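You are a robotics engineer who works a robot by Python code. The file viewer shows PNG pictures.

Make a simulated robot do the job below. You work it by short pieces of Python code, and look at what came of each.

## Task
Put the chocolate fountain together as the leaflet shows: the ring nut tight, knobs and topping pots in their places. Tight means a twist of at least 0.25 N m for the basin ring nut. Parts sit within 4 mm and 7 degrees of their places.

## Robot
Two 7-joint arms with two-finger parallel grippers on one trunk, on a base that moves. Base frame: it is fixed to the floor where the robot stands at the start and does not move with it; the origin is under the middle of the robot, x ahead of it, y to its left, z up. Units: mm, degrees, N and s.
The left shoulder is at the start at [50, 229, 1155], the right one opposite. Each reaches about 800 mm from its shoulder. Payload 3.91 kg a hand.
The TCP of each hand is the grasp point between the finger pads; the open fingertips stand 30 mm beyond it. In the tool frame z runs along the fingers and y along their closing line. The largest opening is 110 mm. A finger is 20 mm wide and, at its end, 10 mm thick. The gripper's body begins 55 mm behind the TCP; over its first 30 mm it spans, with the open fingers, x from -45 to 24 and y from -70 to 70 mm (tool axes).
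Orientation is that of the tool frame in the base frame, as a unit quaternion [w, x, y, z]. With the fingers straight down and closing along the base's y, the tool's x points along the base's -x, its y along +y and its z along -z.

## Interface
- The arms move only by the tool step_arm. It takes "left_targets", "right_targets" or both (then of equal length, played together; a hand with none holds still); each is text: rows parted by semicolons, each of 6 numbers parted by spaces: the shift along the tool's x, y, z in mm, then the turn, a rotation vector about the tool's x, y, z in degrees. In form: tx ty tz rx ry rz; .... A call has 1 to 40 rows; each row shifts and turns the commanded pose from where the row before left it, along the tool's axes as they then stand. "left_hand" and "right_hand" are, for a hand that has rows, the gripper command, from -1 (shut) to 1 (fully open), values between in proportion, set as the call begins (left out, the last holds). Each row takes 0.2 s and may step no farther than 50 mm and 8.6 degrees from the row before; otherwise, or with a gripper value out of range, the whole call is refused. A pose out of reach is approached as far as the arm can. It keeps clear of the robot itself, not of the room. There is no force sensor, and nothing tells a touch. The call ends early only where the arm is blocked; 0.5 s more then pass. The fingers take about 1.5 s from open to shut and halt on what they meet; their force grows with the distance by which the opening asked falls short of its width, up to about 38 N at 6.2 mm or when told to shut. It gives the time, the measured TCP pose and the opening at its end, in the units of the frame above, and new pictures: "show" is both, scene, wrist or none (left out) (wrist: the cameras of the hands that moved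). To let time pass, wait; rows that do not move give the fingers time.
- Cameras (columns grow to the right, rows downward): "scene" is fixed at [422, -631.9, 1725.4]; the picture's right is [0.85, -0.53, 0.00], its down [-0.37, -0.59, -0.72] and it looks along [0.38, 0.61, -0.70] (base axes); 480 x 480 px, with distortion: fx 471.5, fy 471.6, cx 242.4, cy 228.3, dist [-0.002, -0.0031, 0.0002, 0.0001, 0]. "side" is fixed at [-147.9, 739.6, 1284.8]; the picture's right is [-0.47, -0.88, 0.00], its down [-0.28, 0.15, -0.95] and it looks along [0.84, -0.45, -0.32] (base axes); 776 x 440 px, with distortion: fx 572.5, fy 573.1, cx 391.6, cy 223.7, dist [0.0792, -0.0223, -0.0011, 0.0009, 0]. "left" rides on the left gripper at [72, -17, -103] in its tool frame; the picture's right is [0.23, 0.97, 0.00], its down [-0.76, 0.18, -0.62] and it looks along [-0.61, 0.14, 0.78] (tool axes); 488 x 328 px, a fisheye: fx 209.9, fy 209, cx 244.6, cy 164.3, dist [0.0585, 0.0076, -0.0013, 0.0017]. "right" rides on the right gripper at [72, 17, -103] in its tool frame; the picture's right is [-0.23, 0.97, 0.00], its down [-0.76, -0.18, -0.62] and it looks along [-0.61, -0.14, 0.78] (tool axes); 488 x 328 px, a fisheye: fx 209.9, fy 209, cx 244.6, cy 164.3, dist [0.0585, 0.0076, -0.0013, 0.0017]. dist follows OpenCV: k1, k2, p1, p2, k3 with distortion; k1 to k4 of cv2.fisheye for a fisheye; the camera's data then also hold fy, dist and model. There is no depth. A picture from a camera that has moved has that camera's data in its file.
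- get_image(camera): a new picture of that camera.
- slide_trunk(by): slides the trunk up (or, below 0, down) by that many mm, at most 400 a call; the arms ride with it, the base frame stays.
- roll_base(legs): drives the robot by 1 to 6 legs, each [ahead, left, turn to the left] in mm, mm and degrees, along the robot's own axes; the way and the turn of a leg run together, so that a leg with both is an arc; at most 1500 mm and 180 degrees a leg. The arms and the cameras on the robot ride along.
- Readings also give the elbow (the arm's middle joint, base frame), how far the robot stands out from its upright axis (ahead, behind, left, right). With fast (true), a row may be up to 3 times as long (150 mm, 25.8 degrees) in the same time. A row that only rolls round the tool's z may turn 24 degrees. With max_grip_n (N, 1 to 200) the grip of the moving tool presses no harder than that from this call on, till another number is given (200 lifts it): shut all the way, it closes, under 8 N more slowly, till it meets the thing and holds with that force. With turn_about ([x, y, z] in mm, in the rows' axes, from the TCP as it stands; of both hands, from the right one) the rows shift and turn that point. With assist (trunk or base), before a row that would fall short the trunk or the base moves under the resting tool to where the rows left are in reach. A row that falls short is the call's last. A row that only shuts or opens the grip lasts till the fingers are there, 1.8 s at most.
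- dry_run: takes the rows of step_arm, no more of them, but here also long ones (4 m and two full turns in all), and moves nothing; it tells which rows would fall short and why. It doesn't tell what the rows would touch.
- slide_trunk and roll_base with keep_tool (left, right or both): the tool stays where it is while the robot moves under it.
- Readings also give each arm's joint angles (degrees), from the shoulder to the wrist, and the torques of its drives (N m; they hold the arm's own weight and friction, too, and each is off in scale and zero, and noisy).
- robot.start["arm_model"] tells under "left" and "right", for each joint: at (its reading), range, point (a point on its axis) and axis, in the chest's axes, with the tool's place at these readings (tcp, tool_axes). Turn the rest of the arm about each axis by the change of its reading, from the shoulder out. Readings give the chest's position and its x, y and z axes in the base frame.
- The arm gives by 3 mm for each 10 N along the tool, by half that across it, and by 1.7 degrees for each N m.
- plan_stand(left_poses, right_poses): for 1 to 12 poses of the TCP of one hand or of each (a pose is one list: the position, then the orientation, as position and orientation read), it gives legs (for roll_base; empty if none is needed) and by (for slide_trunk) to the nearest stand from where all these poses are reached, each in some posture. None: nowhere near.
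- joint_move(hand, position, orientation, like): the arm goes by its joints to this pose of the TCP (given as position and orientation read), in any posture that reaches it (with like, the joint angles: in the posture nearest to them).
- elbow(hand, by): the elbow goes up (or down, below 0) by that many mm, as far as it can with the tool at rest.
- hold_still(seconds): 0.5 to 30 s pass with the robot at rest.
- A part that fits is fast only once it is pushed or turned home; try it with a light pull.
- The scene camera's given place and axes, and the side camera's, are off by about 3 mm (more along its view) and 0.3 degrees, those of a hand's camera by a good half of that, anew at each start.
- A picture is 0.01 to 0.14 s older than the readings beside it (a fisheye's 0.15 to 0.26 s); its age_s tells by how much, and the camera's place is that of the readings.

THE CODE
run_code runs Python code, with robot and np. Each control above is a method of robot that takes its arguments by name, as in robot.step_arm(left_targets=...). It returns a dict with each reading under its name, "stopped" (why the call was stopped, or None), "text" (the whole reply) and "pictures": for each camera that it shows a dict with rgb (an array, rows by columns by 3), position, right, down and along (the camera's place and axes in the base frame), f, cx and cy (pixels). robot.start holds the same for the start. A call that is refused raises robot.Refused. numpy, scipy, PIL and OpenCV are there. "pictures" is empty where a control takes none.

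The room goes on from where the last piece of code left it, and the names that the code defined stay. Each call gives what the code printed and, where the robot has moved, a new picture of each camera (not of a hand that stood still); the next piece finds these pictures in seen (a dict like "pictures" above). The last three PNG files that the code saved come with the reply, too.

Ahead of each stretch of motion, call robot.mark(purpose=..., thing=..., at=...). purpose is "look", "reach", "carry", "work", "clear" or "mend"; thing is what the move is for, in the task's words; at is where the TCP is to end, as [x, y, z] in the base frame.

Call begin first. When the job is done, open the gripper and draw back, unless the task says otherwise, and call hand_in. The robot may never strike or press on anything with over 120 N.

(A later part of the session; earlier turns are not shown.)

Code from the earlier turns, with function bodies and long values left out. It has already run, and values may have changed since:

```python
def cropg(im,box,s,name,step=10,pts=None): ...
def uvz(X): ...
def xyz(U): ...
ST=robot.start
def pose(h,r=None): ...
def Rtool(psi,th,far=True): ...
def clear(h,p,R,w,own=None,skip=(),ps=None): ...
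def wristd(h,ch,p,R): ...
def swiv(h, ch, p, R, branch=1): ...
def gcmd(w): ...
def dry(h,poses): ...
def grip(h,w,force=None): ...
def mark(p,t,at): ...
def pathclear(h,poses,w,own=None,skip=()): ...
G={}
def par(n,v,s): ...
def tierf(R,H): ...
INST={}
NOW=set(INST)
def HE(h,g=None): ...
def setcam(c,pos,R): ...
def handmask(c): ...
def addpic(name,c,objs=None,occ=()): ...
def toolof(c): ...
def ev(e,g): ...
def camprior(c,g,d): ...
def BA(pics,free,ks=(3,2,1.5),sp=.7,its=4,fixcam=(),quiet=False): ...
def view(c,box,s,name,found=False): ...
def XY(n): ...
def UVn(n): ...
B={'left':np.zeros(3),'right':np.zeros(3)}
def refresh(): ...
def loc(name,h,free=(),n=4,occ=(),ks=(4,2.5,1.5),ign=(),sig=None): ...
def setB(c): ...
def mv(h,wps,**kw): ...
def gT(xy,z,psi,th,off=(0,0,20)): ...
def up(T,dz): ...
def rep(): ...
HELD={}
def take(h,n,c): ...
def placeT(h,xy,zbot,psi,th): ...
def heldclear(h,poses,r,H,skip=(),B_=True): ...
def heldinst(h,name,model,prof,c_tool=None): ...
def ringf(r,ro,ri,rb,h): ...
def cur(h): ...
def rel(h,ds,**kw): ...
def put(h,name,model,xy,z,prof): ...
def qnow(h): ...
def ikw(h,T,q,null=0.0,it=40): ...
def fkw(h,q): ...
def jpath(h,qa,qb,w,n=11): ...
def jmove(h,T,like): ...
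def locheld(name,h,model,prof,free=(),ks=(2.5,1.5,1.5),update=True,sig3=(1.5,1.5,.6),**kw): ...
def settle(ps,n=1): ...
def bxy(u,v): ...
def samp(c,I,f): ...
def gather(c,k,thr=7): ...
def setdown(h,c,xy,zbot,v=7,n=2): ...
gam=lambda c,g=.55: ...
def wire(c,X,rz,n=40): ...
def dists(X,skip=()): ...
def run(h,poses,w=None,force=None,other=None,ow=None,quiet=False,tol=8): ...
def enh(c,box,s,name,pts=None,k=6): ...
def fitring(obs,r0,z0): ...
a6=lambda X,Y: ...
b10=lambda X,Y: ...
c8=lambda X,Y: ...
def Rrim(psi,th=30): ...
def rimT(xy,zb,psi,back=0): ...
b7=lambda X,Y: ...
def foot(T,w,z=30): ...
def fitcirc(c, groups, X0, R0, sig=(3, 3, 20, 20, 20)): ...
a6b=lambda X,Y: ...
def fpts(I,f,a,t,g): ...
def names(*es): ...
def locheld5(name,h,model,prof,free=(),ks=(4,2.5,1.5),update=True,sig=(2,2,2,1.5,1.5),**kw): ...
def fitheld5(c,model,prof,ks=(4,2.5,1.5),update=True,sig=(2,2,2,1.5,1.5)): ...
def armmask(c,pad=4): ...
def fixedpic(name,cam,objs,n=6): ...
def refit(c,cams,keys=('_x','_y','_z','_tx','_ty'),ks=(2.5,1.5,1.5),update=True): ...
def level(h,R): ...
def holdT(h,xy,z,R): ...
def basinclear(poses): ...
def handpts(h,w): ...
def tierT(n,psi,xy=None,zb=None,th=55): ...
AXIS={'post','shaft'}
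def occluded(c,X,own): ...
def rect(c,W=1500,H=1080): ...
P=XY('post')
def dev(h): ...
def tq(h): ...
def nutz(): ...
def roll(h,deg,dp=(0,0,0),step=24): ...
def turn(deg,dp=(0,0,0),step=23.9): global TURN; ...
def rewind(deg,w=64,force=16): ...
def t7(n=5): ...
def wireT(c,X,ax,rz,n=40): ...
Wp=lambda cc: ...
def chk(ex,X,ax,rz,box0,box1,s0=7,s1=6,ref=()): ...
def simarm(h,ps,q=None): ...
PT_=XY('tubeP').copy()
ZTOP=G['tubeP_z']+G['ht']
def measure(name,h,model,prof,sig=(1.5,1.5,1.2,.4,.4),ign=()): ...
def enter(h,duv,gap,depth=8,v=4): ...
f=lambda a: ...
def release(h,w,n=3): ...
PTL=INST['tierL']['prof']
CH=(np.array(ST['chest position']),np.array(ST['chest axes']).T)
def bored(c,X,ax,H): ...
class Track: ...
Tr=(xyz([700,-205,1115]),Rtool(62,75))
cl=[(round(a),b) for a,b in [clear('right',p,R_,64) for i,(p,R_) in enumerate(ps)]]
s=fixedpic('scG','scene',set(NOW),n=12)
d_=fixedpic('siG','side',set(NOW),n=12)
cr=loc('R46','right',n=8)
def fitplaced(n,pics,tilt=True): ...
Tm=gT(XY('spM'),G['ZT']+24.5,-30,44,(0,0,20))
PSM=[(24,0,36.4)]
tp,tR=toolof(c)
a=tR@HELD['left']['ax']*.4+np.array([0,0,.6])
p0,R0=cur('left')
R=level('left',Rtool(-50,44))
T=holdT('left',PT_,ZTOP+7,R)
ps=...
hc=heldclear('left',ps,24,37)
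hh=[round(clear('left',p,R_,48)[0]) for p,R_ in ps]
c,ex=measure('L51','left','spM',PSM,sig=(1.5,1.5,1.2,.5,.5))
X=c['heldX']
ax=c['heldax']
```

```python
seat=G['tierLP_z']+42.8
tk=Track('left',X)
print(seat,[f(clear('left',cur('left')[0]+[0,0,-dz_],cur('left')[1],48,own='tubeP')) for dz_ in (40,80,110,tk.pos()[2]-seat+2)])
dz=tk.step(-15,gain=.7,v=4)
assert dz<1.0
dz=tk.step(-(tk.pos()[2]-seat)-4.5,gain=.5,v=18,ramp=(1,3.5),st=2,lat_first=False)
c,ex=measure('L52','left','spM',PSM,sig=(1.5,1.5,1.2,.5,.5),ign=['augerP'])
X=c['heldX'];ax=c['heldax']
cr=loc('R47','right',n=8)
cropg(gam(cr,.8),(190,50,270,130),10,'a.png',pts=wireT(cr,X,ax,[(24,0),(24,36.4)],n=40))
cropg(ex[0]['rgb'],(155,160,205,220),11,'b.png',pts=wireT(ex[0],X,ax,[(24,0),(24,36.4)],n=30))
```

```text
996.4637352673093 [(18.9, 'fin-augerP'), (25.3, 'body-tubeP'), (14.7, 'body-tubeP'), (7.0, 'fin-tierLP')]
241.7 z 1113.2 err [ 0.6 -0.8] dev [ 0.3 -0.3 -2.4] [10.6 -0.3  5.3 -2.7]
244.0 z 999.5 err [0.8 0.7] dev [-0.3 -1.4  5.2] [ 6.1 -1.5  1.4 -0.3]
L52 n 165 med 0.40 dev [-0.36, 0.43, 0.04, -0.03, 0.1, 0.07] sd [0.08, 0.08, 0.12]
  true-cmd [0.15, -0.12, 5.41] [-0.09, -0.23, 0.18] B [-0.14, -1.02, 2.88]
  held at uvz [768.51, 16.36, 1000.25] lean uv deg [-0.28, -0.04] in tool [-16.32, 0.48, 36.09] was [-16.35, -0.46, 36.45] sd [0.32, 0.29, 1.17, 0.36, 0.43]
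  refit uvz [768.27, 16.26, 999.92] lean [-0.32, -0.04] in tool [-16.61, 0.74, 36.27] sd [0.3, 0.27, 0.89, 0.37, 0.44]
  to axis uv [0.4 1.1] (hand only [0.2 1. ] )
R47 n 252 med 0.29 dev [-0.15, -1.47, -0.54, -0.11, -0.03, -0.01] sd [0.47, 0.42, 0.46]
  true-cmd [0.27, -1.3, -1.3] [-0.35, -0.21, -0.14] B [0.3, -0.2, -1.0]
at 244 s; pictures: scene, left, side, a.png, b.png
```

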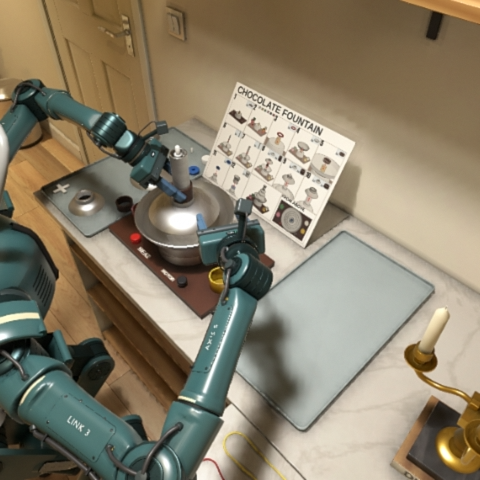

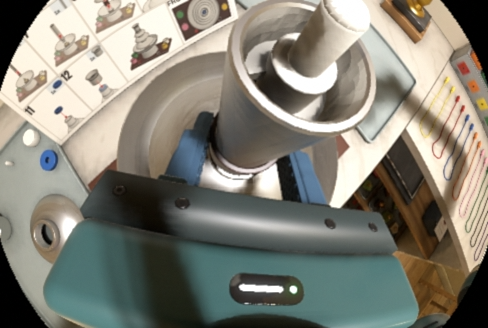

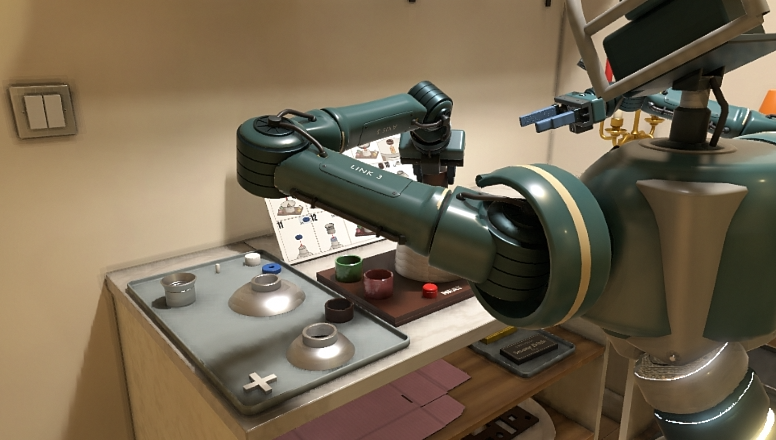

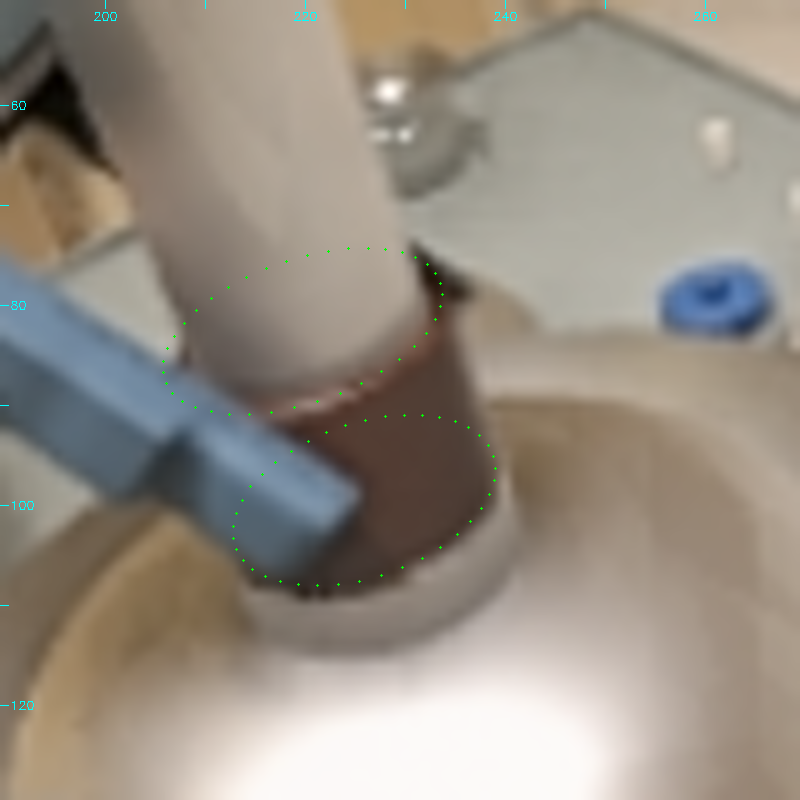

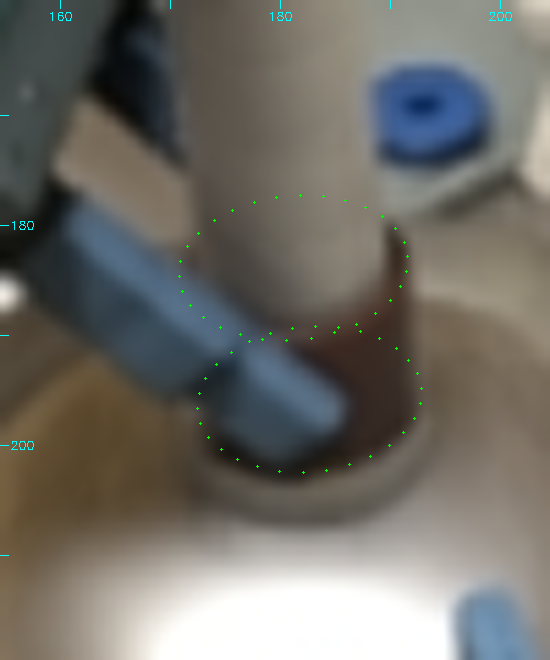

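```python
par('spMP_z',998.3,1.2); put('left','spMP','spM',PT_,'spMP_z',PSM); AXIS.add('spMP')
CH=(np.array(ST['chest position']),np.array(ST['chest axes']).T)
for psi in (-20,-35,-50,-65):
    T=tierT('tierM',psi); s=swiv('left',CH,*T); print(psi,f(clear('left',*T,64,own='tierM')),round(wristd('left',CH,*T)),None if s is None else (round(s[0]),s[1].astype(int).tolist()))
B['left']=np.array([-0.5,0.2,-2.0])
Tm=tierT('tierM',-48); Tpre=(Tm[0]-Tm[1][:,2]*14+[0,0,32],Tm[1])
p0,R0=pose('left')
ps=mv('left',[(p0-R0[:,2]*66+[0,0,6],R0),(xyz([822,300,1010]),Rtool(-49,52)),Tpre],v=44,blend=45,ramp=(2.5,3.5))
```

```text
-20 (50.6, 'body-spS') 361 (29, [60, 86, -73, 115, -132, 31, 43])
-35 (50.8, 'body-tierM') 395 (37, [60, 87, -73, 107, -90, 24, -7])
-50 (50.8, 'body-tierM') 436 (47, [58, 84, -68, 97, -56, 35, -49])
-65 (44.5, 'body-crown') 480 (60, [58, 78, -64, 84, -46, 53, -69])
at 244 s; pictures: none, as the robot has not moved
```

```python
mark('clear','medium sleeve',p0-R0[:,2]*66)
release('left',63,2)
p0,R0=cur('left')
ps=mv('left',[(p0-R0[:,2]*66+[0,0,6],R0),(xyz([822,300,1010]),Rtool(-49,52)),Tpre],v=44,blend=45,ramp=(2.5,3.5))
cl=[(round(a),b) for a,b in [clear('left',p,R_,63) for p,R_ in ps]]
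print(len(ps),cl,dry('left',ps))
assert min(a for a,b in cl[2:])>13
mark('reach','medium tier',Tm[0])
run('left',settle(ps,2))
c=loc('L53','left',free=['tierM_x','tierM_y']); refresh(); print(UVn('tierM'))
s=fixedpic('scH','scene',set(NOW),n=12); d_=fixedpic('siH','side',set(NOW),n=12); cr=loc('R48','right',n=8)
fitplaced('spMP',['scH','siH','R48'],tilt=False)
view(c,(120,20,400,240),3,'a.png'); view(cr,(190,50,270,130),10,'b.png'); cropg(d_['rgb'],(400,100,470,215),8,'c.png',pts=wire(d_,[*PT_,G['spMP_z']],[(24,0),(24,36.4)],n=24))
```

```text
t 244.6 stopped None
  left uvz [ 760.    25.5 1036.4] w 62.6 meas-cmd [ 0.4 -1.  -1.8] [0.3, 0.09, 0.18] q [110, 43, -90, 117, -99, 61, 43] elb [ 636.  423. 1137.]
13 [(7, 'fin-spMP'), (11, 'fin-tubeP'), (21, 'fin-tubeP'), (40, 'fin-tubeP'), (69, 'fin-spMP'), (71, 'fin-basinP'), (78, 'fin-basinP'), (102, 'fin-basinP'), (107, 'fin-tierM'), (74, 'fin-tierM'), (48, 'fin-tierM'), (33, 'fin-tierM'), (28, 'fin-tierM')] every row is in reach
t 247.7 stopped None
  left uvz [854.  350.4 914.5] w 62.6 meas-cmd [-0.3 -0.1 -2.3] [0.13, 0.15, 0.2] q [86, 88, -91, 100, -58, 36, -41] elb [ 471.  570. 1054.]
L53 n 592 med 0.19 dev [-0.58, 0.41, -1.34, -0.02, -0.05, -0.11] sd [0.31, 0.29, 0.19]
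  true-cmd [-0.64, 0.54, -2.81] [0.15, 0.12, 0.16] B [-0.5, 0.2, -2.0]
[872.9 329.6]
R48 n 281 med 0.30 dev [0.51, -1.99, -1.81, -0.26, -0.03, -0.08] sd [0.44, 0.41, 0.45]
  true-cmd [0.6, -1.73, -0.85] [-0.4, -0.19, -0.16] B [0.3, -0.2, -1.0]
spMP [769.   17.1] {'_x': (750.77, 0.29), '_y': (167.43, 0.4), '_z': (998.44, 0.44)}
at 248 s; pictures: scene, left, side, a.png, b.png, c.png
```

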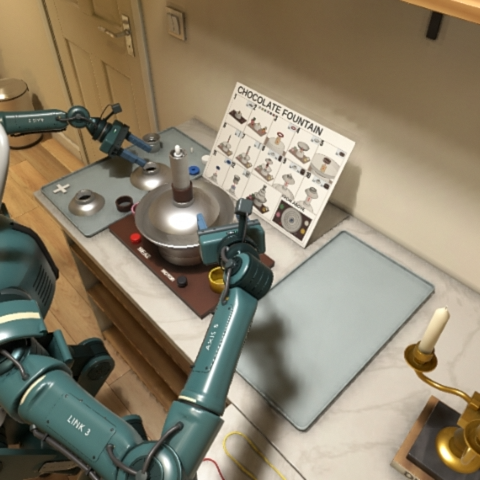

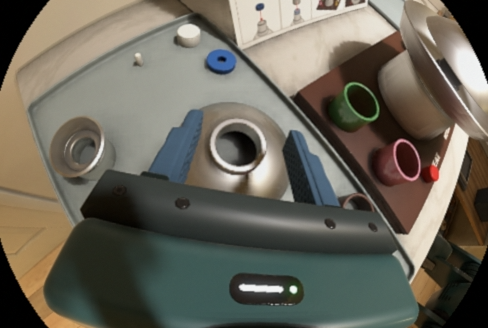

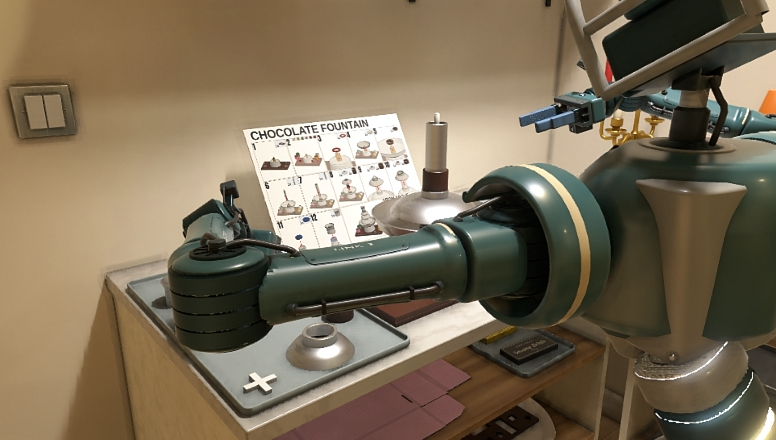

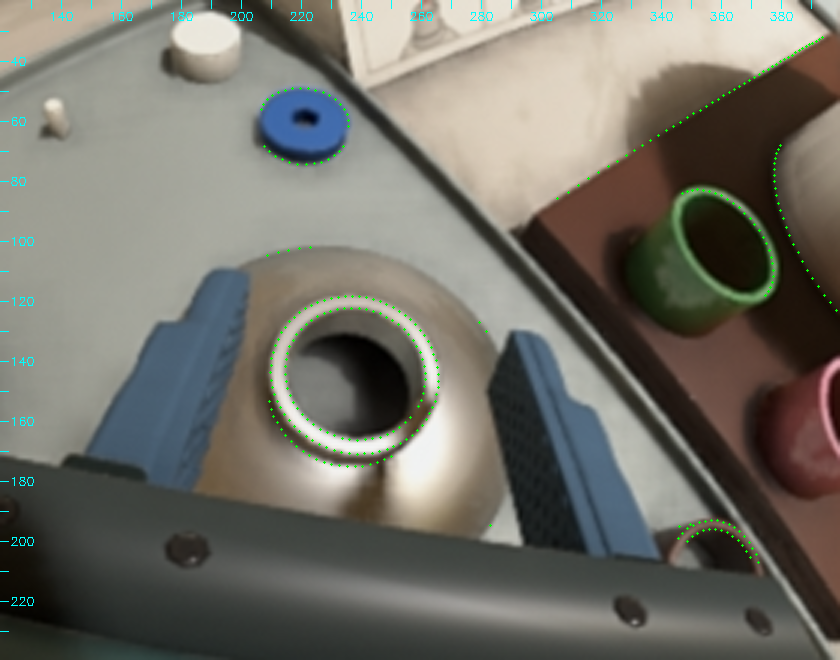

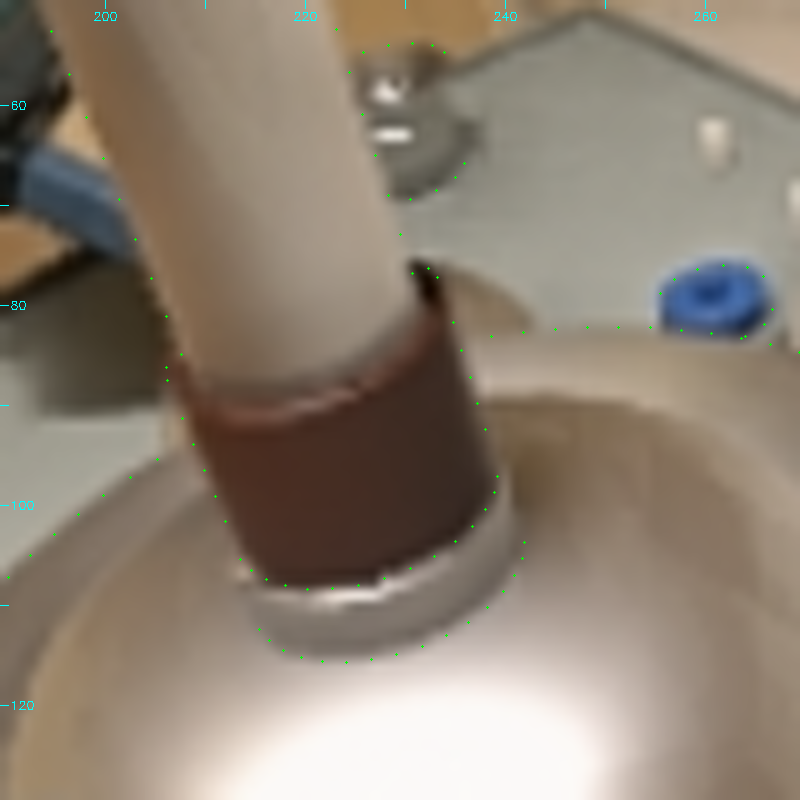

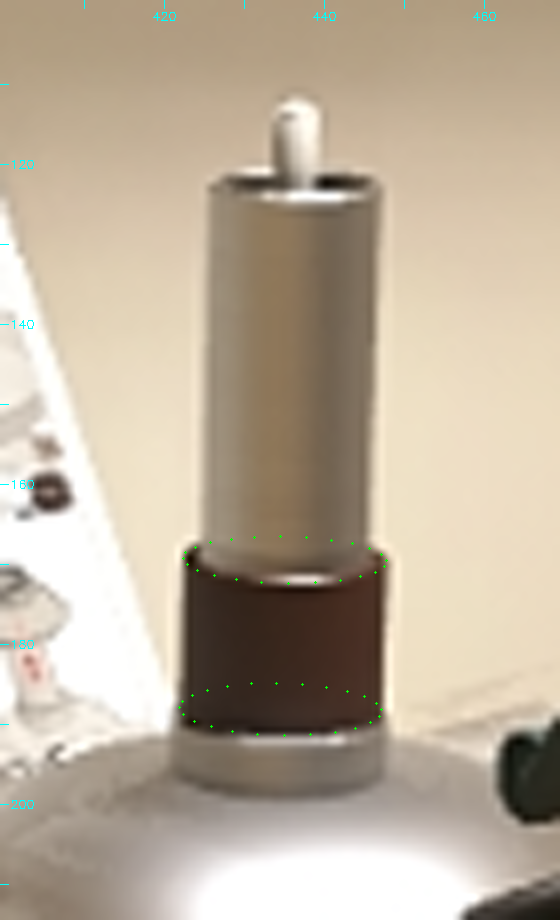

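```python
B['left']=np.array([-0.6,0.3,-2.8])
Tm=up(tierT('tierM',-48),0.6)
ps=mv('left',[Tm],v=16,ramp=(1.5,2.5))
run('left',ps)
grip('left',0,force=200)
c=loc('L54','left',ign=['tierM'])
take('left','tierM',c)
PTM=INST['tierM']['prof']
c=locheld5('L55','left','tierM',PTM,sig=(1.5,1.5,.4,.7,.7))
view(c,(150,60,350,230),4.5,'a.png')
tp,tR=toolof(c); a=tR@HELD['left']['ax']*.4+np.array([0,0,.6]); HELD['left']['ax']=tR.T@(a/np.linalg.norm(a))
p0,R0=cur('left'); BM=G['HM']-18
R=level('left',Rtool(-52,55)); B['left']=np.array([0,0,-1.8]); T=holdT('left',PT_,ZTOP+7-BM,R)
ps=mv('left',[(p0+xyz([0,0,120]),R0),(np.r_[(p0*.66+T[0]*.34)[:2],T[0][2]+45],R),up(T,58),T],v=42,blend=45,ramp=(2.5,4))
hc=heldclear('left',ps,68,4); hh=[round(clear('left',p,R_,52)[0]) for p,R_ in ps]
print(len(ps),hc,hh,dry('left',ps))
print([ (uvz(p+B['left']+R_@HELD['left']['o'])).round().tolist() for p,R_ in ps[-9:]])
```

```text
t 249.0 stopped None
  left uvz [861.  341.9 875.9] w 62.6 meas-cmd [-1.2 -0.  -2.3] [0.13, 0.15, 0.2] q [81, 84, -94, 98, -55, 30, -47] elb [ 482.  569. 1052.]
t 250.1 stopped None
  left uvz [861.7 341.6 876.6] w 50.7 meas-cmd [-0.4 -0.2 -1.6] [0.13, 0.15, 0.2] q [81, 84, -94, 98, -55, 30, -47] elb [ 484.  566. 1053.]
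L54 n 525 med 0.31 dev [-0.56, 0.65, -1.73, 0.03, -0.01, -0.03] sd [0.23, 0.21, 0.13]
  true-cmd [-0.86, 0.32, -2.94] [0.2, 0.07, 0.21] B [-0.6, 0.3, -2.8]
held offset [-33.    0.   44.1]
L55 n 525 med 0.31 dev [-0.56, 0.66, -1.73, 0.03, -0.02, -0.03] sd [0.23, 0.21, 0.13]
  true-cmd [-0.86, 0.33, -2.94] [0.2, 0.07, 0.22] B [-0.6, 0.3, -2.8]
  held at uvz [873.14, 329.64, 822.81] lean uv deg [-0.24, 0.09] in tool [-32.97, -0.15, 44.26] was [-33.04, 0.03, 44.15] sd [0.18, 0.18, 0.24, 0.24, 0.23]
18 [(8.2, 'tray', 0), (32.9, 'tray', 1), (61.8, 'crown', 2), (88.3, 'greenP', 3), (113.6, 'greenP', 4), (119.3, 'basinP', 5), (128.7, 'basinP', 6), (149.2, 'basinP', 7), (145.3, 'tubeP', 8), (117.6, 'tubeP', 9), (82.1, 'tubeP', 10), (50.0, 'tubeP', 11), (22.0, 'augerP', 12), (33.6, 'augerP', 13), (53.0, 'tubeP', 14), (48.5, 'tubeP', 15), (48.0, 'tubeP', 16), (48.0, 'tubeP', 17)] [65, 84, 105, 135, 157, 165, 174, 192, 181, 161, 129, 97, 67, 53, 44, 26, 21, 16] every row is in reach
[[832.0, 209.0, 1149.0], [820.0, 171.0, 1157.0], [807.0, 132.0, 1159.0], [794.0, 93.0, 1162.0], [781.0, 54.0, 1164.0], [770.0, 22.0, 1154.0], [769.0, 17.0, 1129.0], [769.0, 17.0, 1114.0], [769.0, 17.0, 1108.0]]
at 250 s; pictures: scene, left, side, a.png
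```

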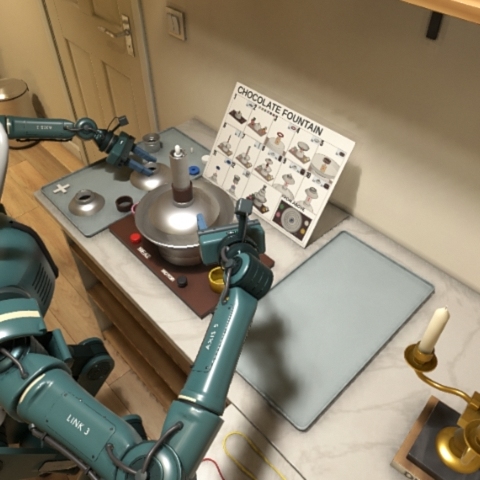

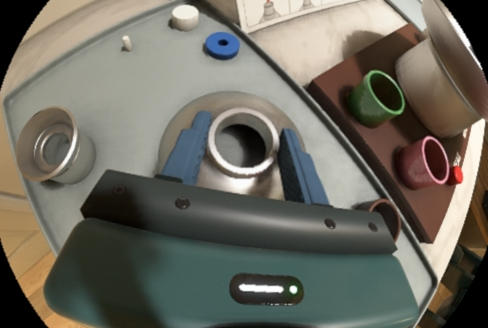

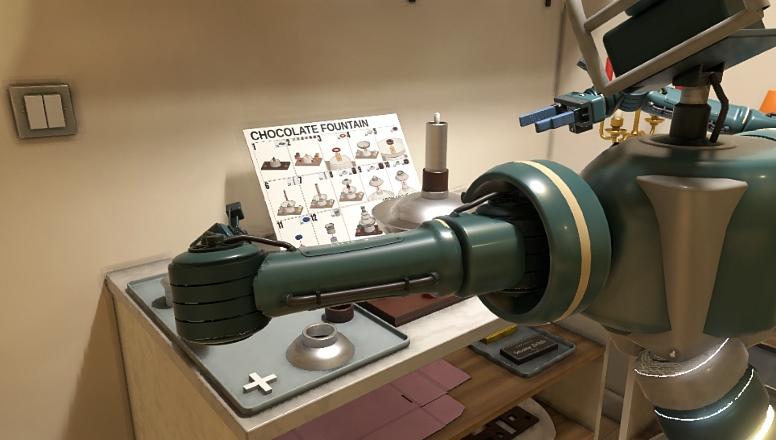

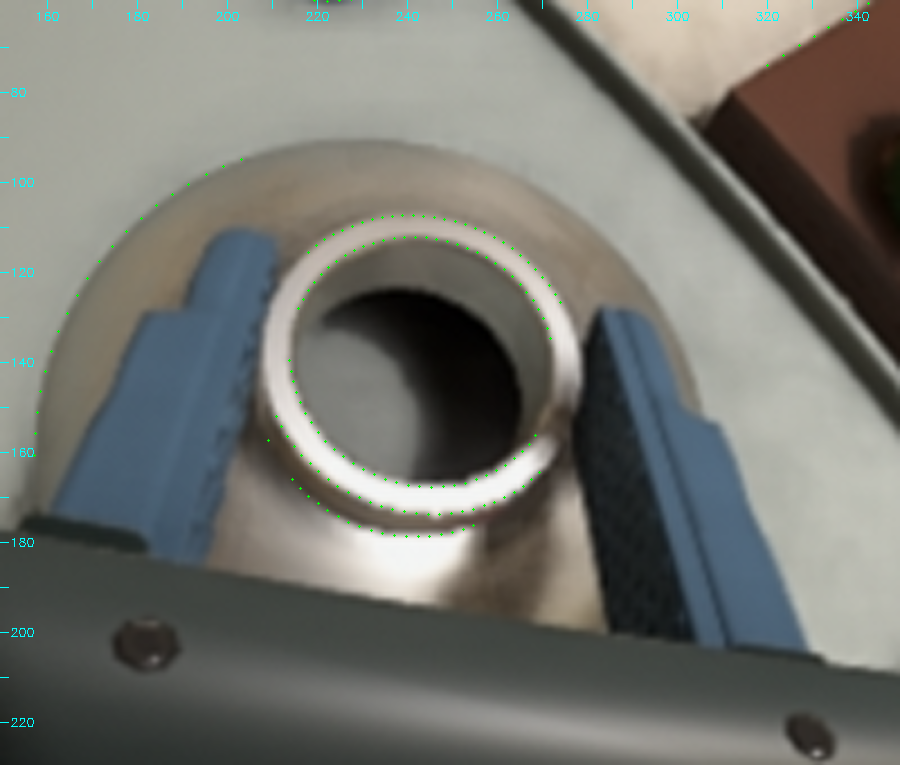

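```python
seat=G['spMP_z']+36.4
mark('carry','medium tier',holdT('left',PT_,seat-BM,R)[0])
run('left',settle(ps,2))
c,ex=measure('L56','left','tierM',PTM,sig=(1.5,1.5,1.2,1,1))
X=c['heldX'];ax=c['heldax']
cropg(gam(c,.8),(195,98,290,188),9,'a.png',pts=wire(c,[*PT_,ZTOP],[(20,0),(16.85,0)],n=70)+wire(c,[*P,1140.3],[(5,0)],n=24))
chk(ex,X,ax,[(68,0),(25.3,38.8)],(130,115,225,195),(390,90,485,155),8,8,ref=[(20,ZTOP-50)])
print('bore bottom',uvz(X+ax*BM)); bored(c,X,ax,38.8)
```

```text
t 254.2 stopped None
  left uvz [ 759.1   29.8 1161.5] w 50.7 meas-cmd [ 1.2 -0.6 -1.3] [0.06, -0.09, 0.2] q [118, 44, -80, 110, -90, 62, 35] elb [ 620.  431. 1168.]
L56 n 2 med 0.48 dev [-0.14, -0.14, -0.06, -0.01, 0.01, -0.0] sd [0.72, 0.71, 0.7]
  true-cmd [1.21, -0.2, -1.03] [0.05, -0.04, 0.18] B [0.83, -0.42, -1.78]
  held at uvz [769.95, 16.82, 1109.26] lean uv deg [-0.07, 0.04] in tool [-32.91, -0.07, 44.35] was [-32.97, -0.15, 44.26] sd [0.23, 0.24, 0.31, 0.31, 0.29]
  refit uvz [770.06, 16.69, 1109.08] lean [-0.22, 0.16] in tool [-32.95, -0.07, 44.59] sd [0.14, 0.17, 0.17, 0.26, 0.19]
  to axis uv [-1.3  0.6] (hand only [-1.2  0.5] )
bore bottom [ 770.    16.7 1129.9]
14 120.7; 16 121.8; 18 122.9; 20 123.9;
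at 254 s; pictures: scene, left, side, a.png, b.png, c.png
```

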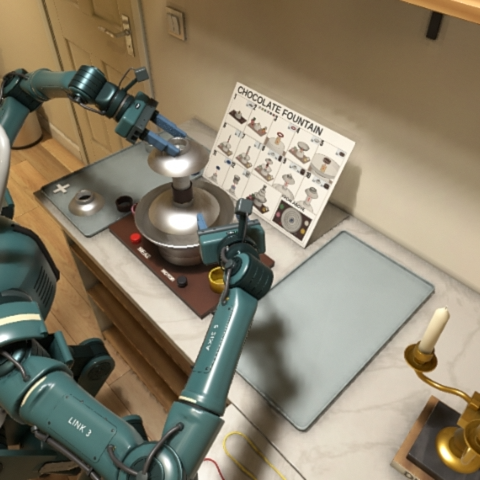

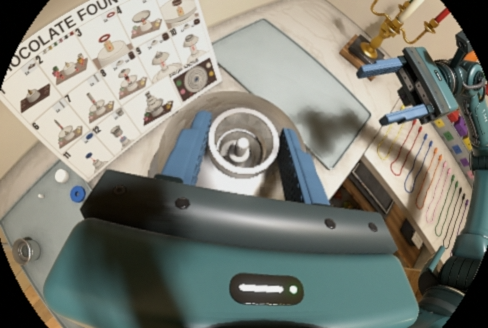

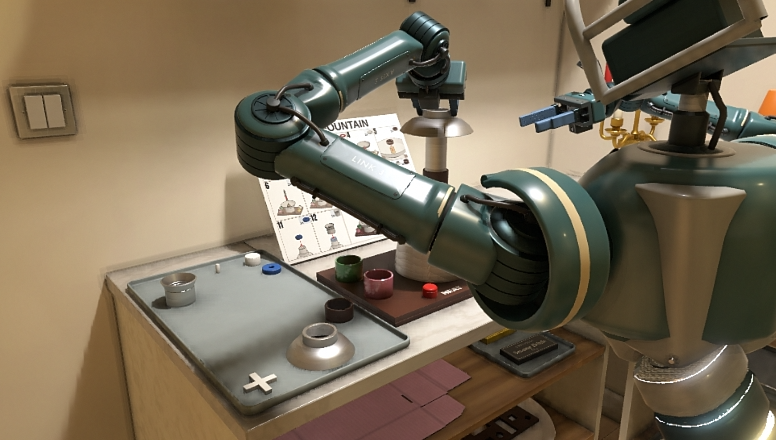

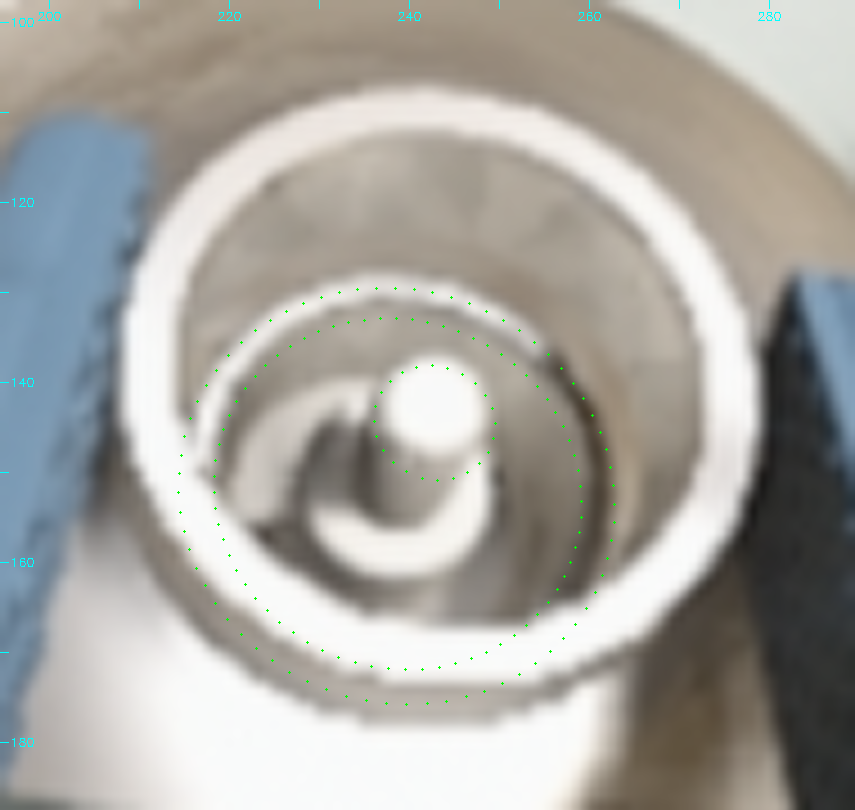

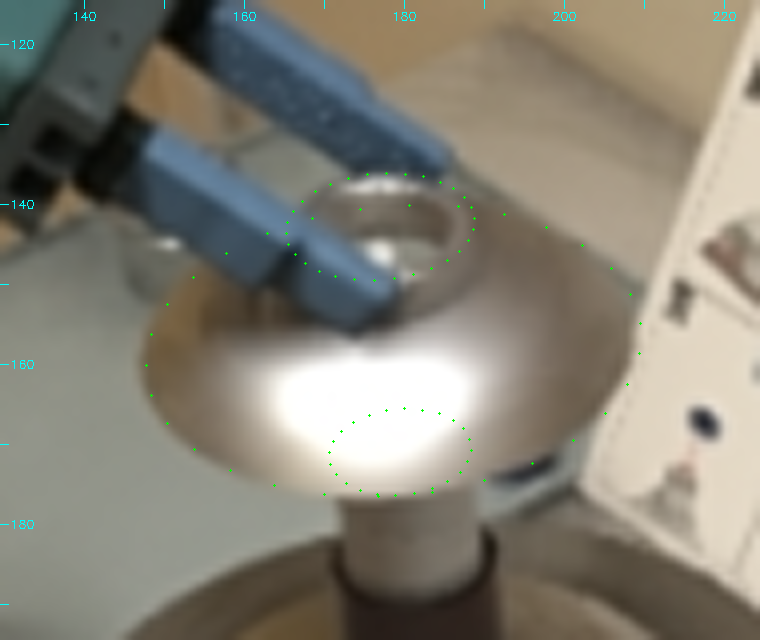

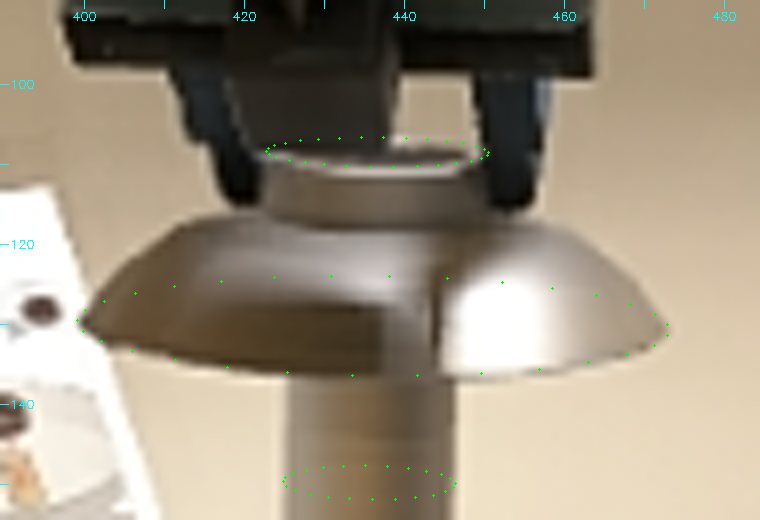

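```python
tk=Track('left',np.r_[PT_+xyz([0.75,-0.1,0])[:2],1128.7])
dz=tk.step(-15,gain=.7,v=4)
assert dz<1.0
dz=tk.step(-(tk.pos()[2]-seat)-4.0,gain=.5,v=17,ramp=(1,3.5),st=2,lat_first=False)
c,ex=measure('L57','left','tierM',PTM,sig=(1.5,1.5,1.5,1,1),ign=['augerP'])
X=c['heldX'];ax=c['heldax']
cr=loc('R49','right',n=8,ign=['spMP'])
cropg(gam(cr,.8),(170,40,290,140),8,'a.png',pts=wireT(cr,X,ax,[(68,0),(25.3,38.8)],n=40))
cropg(ex[0]['rgb'],(135,150,230,230),9,'b.png',pts=wireT(ex[0],X,ax,[(68,0),(25.3,38.8)],n=30))
```

```text
255.6 z 1113.2 err [ 0.8 -0.6] dev [-0.  -0.2 -1.8] [10.3 -1.3  5.7 -3.3]
257.6 z 1035.0 err [ 0.1 -0.3] dev [ 0.3 -0.2  2.4] [ 7.5 -0.9  3.1 -0.7]
L57 n 182 med 0.26 dev [-0.1, 0.38, 0.15, -0.01, 0.12, 0.03] sd [0.14, 0.16, 0.16]
  true-cmd [-0.41, 0.26, 2.17] [-0.25, -0.38, 0.16] B [0.24, -0.1, 0.78]
  held at uvz [768.64, 17.04, 1015.22] lean uv deg [-0.52, 0.21] in tool [-32.91, -0.12, 44.37] was [-32.91, -0.07, 44.35] sd [0.36, 0.28, 1.08, 0.49, 0.4]
  refit uvz [768.68, 17.04, 1015.03] lean [-0.57, 0.16] in tool [-33.05, -0.16, 44.5] sd [0.21, 0.27, 0.38, 0.38, 0.26]
  to axis uv [0.  0.3] (hand only [0.1 0.3] )
R49 n 219 med 0.48 dev [0.66, -1.37, -1.09, -0.18, -0.01, -0.07] sd [0.46, 0.46, 0.5]
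  true-cmd [0.4, -1.01, -0.13] [-0.43, -0.16, -0.15] B [0.3, -0.2, -1.0]
at 258 s; pictures: scene, left, side, a.png, b.png
```

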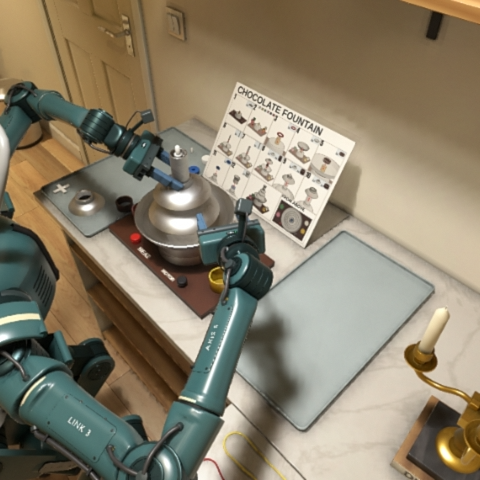

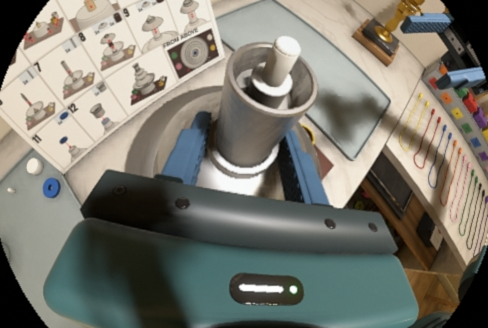

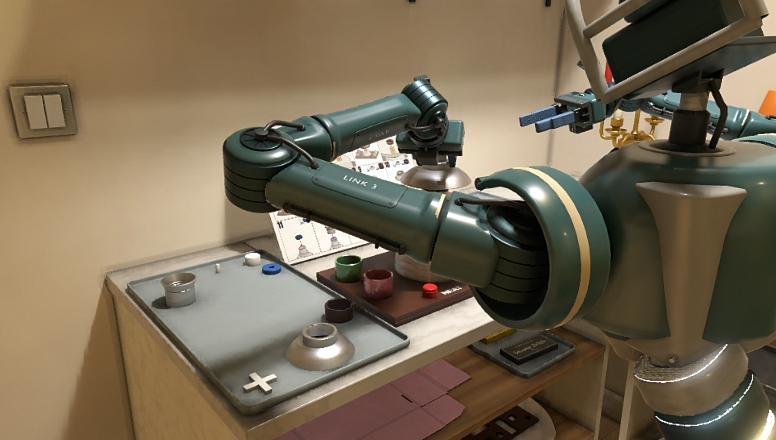

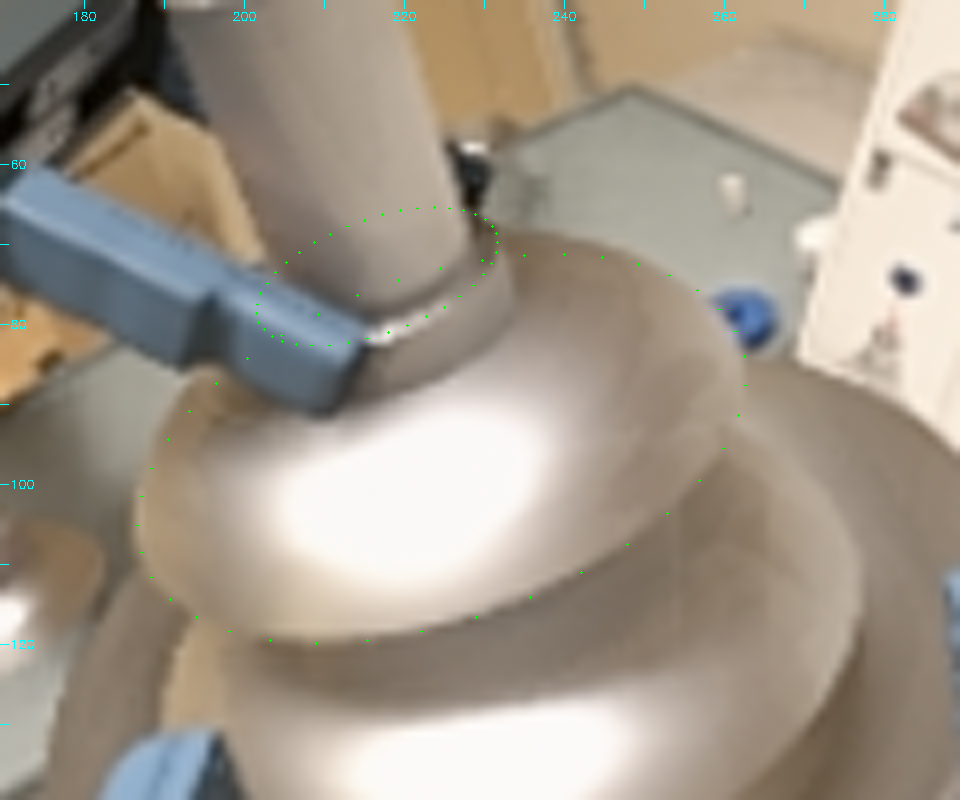

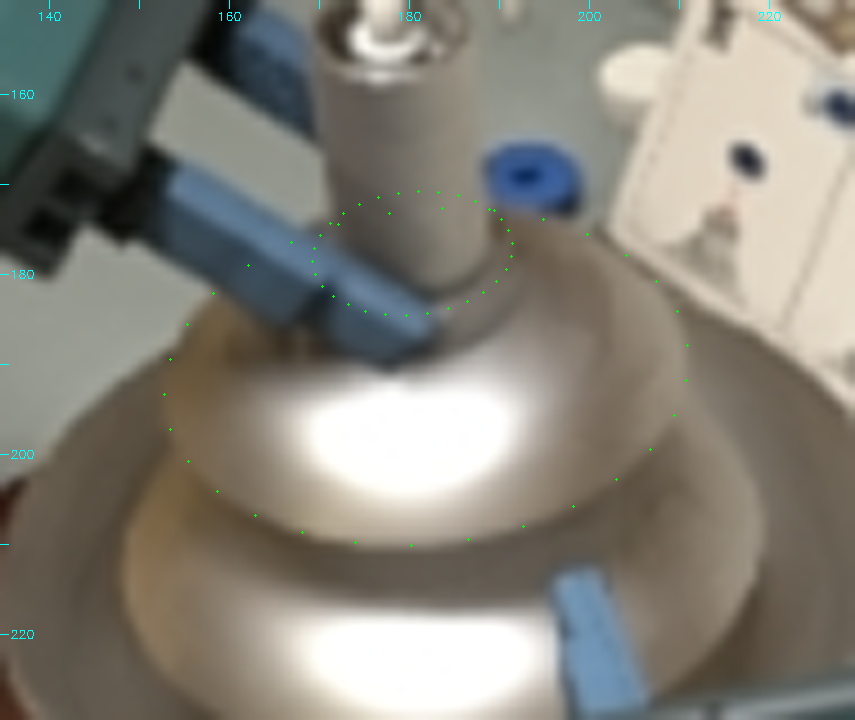

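```python
par('tierMP_z',1015.0,1); put('left','tierMP','tierM',PT_,'tierMP_z',PTM); AXIS.add('tierMP'); INST['spMP']['m']=None
CH=(np.array(ST['chest position']),np.array(ST['chest axes']).T)
for th in (35,42,50):
  for psi in (-50,-65,-80,-95):
    T=gT(XY('spS'),G['ZT']+15,psi,th,(0,0,22)); s=swiv('left',CH,*T)
    T2=gT(PT_,1055+15,-55,th,(0,0,22))
    print(th,psi,f(clear('left',*T,60,own='spS')),'tray %.1f'%((handpts('left',60)[0]@T[1].T+T[0])[:,2].min()-G['ZT']),round(wristd('left',CH,*T)),None if s is None else (round(s[0]),s[1].astype(int).tolist()),'| post',f(clear('left',*T2,60,own='tubeP')))
```

```text
35 -50 (0.1, 'fin-rim') tray 2.7 297 (15, [64, 91, -74, 129, -96, 48, 0]) | post (5.4, 'fin-tierMP')
35 -65 (4.2, 'fin-rim') tray 2.7 328 (21, [64, 89, -72, 123, -80, 51, -26]) | post (5.4, 'fin-tierMP')
35 -80 (12.3, 'fin-rim') tray 2.7 359 (28, [63, 86, -70, 116, -70, 59, -47]) | post (5.4, 'fin-tierMP')
35 -95 (15.5, 'fin-rim') tray 2.7 390 (36, [65, 81, -70, 108, -64, 69, -63]) | post (5.4, 'fin-tierMP')
42 -50 (1.2, 'fin-rim') tray 2.4 293 (14, [60, 95, -74, 130, -95, 36, -4]) | post (5.1, 'fin-tierMP')
42 -65 (5.4, 'fin-rim') tray 2.4 328 (21, [59, 93, -72, 123, -72, 41, -36]) | post (5.1, 'fin-tierMP')
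42 -80 (12.7, 'fin-rim') tray 2.4 365 (30, [59, 88, -70, 114, -61, 53, -57]) | post (5.1, 'fin-tierMP')
42 -95 (15.9, 'fin-rim') tray 2.4 400 (38, [61, 82, -68, 106, -56, 66, -71]) | post (5.1, 'fin-tierMP')
50 -50 (1.0, 'fin-rim') tray 2.2 292 (14, [55, 98, -76, 130, -91, 22, -11]) | post (5.0, 'fin-tierMP')
50 -65 (1.2, 'body-tierS') tray 2.2 332 (22, [55, 95, -73, 122, -58, 32, -52]) | post (5.0, 'fin-tierMP')
50 -80 (1.2, 'body-tierS') tray 2.2 373 (32, [55, 90, -70, 112, -48, 48, -70]) | post (5.0, 'fin-tierMP')
50 -95 (8.9, 'body-tierS') tray 2.2 412 (41, [56, 83, -67, 103, -46, 64, -81]) | post (5.0, 'fin-tierMP')
at 258 s; pictures: none, as the robot has not moved
```

```python
B['left']=np.array([-0.7,0.4,-2.6])
Ts=gT(XY('spS'),G['ZT']+16.5,-84,38,(0,0,22)); Tpre=(Ts[0]-Ts[1][:,2]*22+[0,0,24],Ts[1])
p0,R0=pose('left')
mark('clear','medium tier',p0-R0[:,2]*60)
release('left',62,2)
p0,R0=cur('left')
ps=mv('left',[(p0-R0[:,2]*62+[0,0,8],R0),(xyz([728,265,1020]),Rtool(-76,44)),Tpre],v=44,blend=45,ramp=(2.5,3.5))
cl=[(round(a),b) for a,b in [clear('left',p,R_,62) for p,R_ in ps]]
print(len(ps),cl,dry('left',ps),[a[2] for a in simarm('left',ps)])
assert min(a for a,b in cl[2:])>13
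mark('reach','short sleeve',Ts[0])
run('left',settle(ps,2))
c=loc('L58','left',free=['spS_x','spS_y']); refresh(); print(UVn('spS'))
s=fixedpic('scI','scene',set(NOW),n=12); d_=fixedpic('siI','side',set(NOW),n=12); cr=loc('R50','right',n=8)
fitplaced('tierMP',['scI','siI','R50'])
view(c,(120,20,400,240),3,'a.png'); cropg(d_['rgb'],(380,100,490,225),8,'c.png',pts=wire(d_,[*PT_,G['tierMP_z']],[(68,0),(25.3,38.8)],n=30))
```

```text
t 258.4 stopped None
  left uvz [ 758.6   29.1 1066.7] w 61.6 meas-cmd [ 0.8 -1.1 -2.1] [-0.04, -0.05, 0.15] q [110, 48, -88, 121, -104, 54, 44] elb [ 622.  449. 1129.]
12 [(5, 'fin-tierMP'), (13, 'fin-tubeP'), (34, 'fin-tubeP'), (51, 'fin-tierMP'), (65, 'fin-tierMP'), (88, 'fin-basinP'), (101, 'fin-basinP'), (109, 'fin-pinkP'), (80, 'fin-spS'), (50, 'fin-spS'), (33, 'fin-spS'), (27, 'fin-spS')] every row is in reach [333, 325, 312, 314, 320, 331, 348, 358, 361, 366, 369, 371]
t 261.3 stopped None
  left uvz [731.7 294.9 897.2] w 61.6 meas-cmd [-1.3  0.9 -3.4] [-0.36, -0.09, 0.36] q [86, 88, -88, 113, -60, 64, -55] elb [ 466.  570. 1050.]
L58 n 488 med 0.25 dev [-0.36, 0.44, -0.74, 0.07, -0.07, -0.06] sd [0.24, 0.25, 0.18]
  true-cmd [-1.09, 0.54, -3.3] [-0.29, -0.15, 0.31] B [-0.7, 0.4, -2.6]
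[735.6 267. ]
R50 n 265 med 0.29 dev [0.39, -1.94, -1.3, -0.19, -0.03, -0.07] sd [0.45, 0.42, 0.43]
  true-cmd [0.52, -1.64, -0.33] [-0.44, -0.17, -0.15] B [0.3, -0.2, -1.0]
tierMP [768.5  17. ] {'_x': (750.29, 0.45), '_y': (167.26, 0.6), '_z': (1014.84, 0.22), '_tx': (-0.31, 0.44), '_ty': (-0.13, 0.52)}
at 261 s; pictures: scene, left, side, a.png, c.png
```

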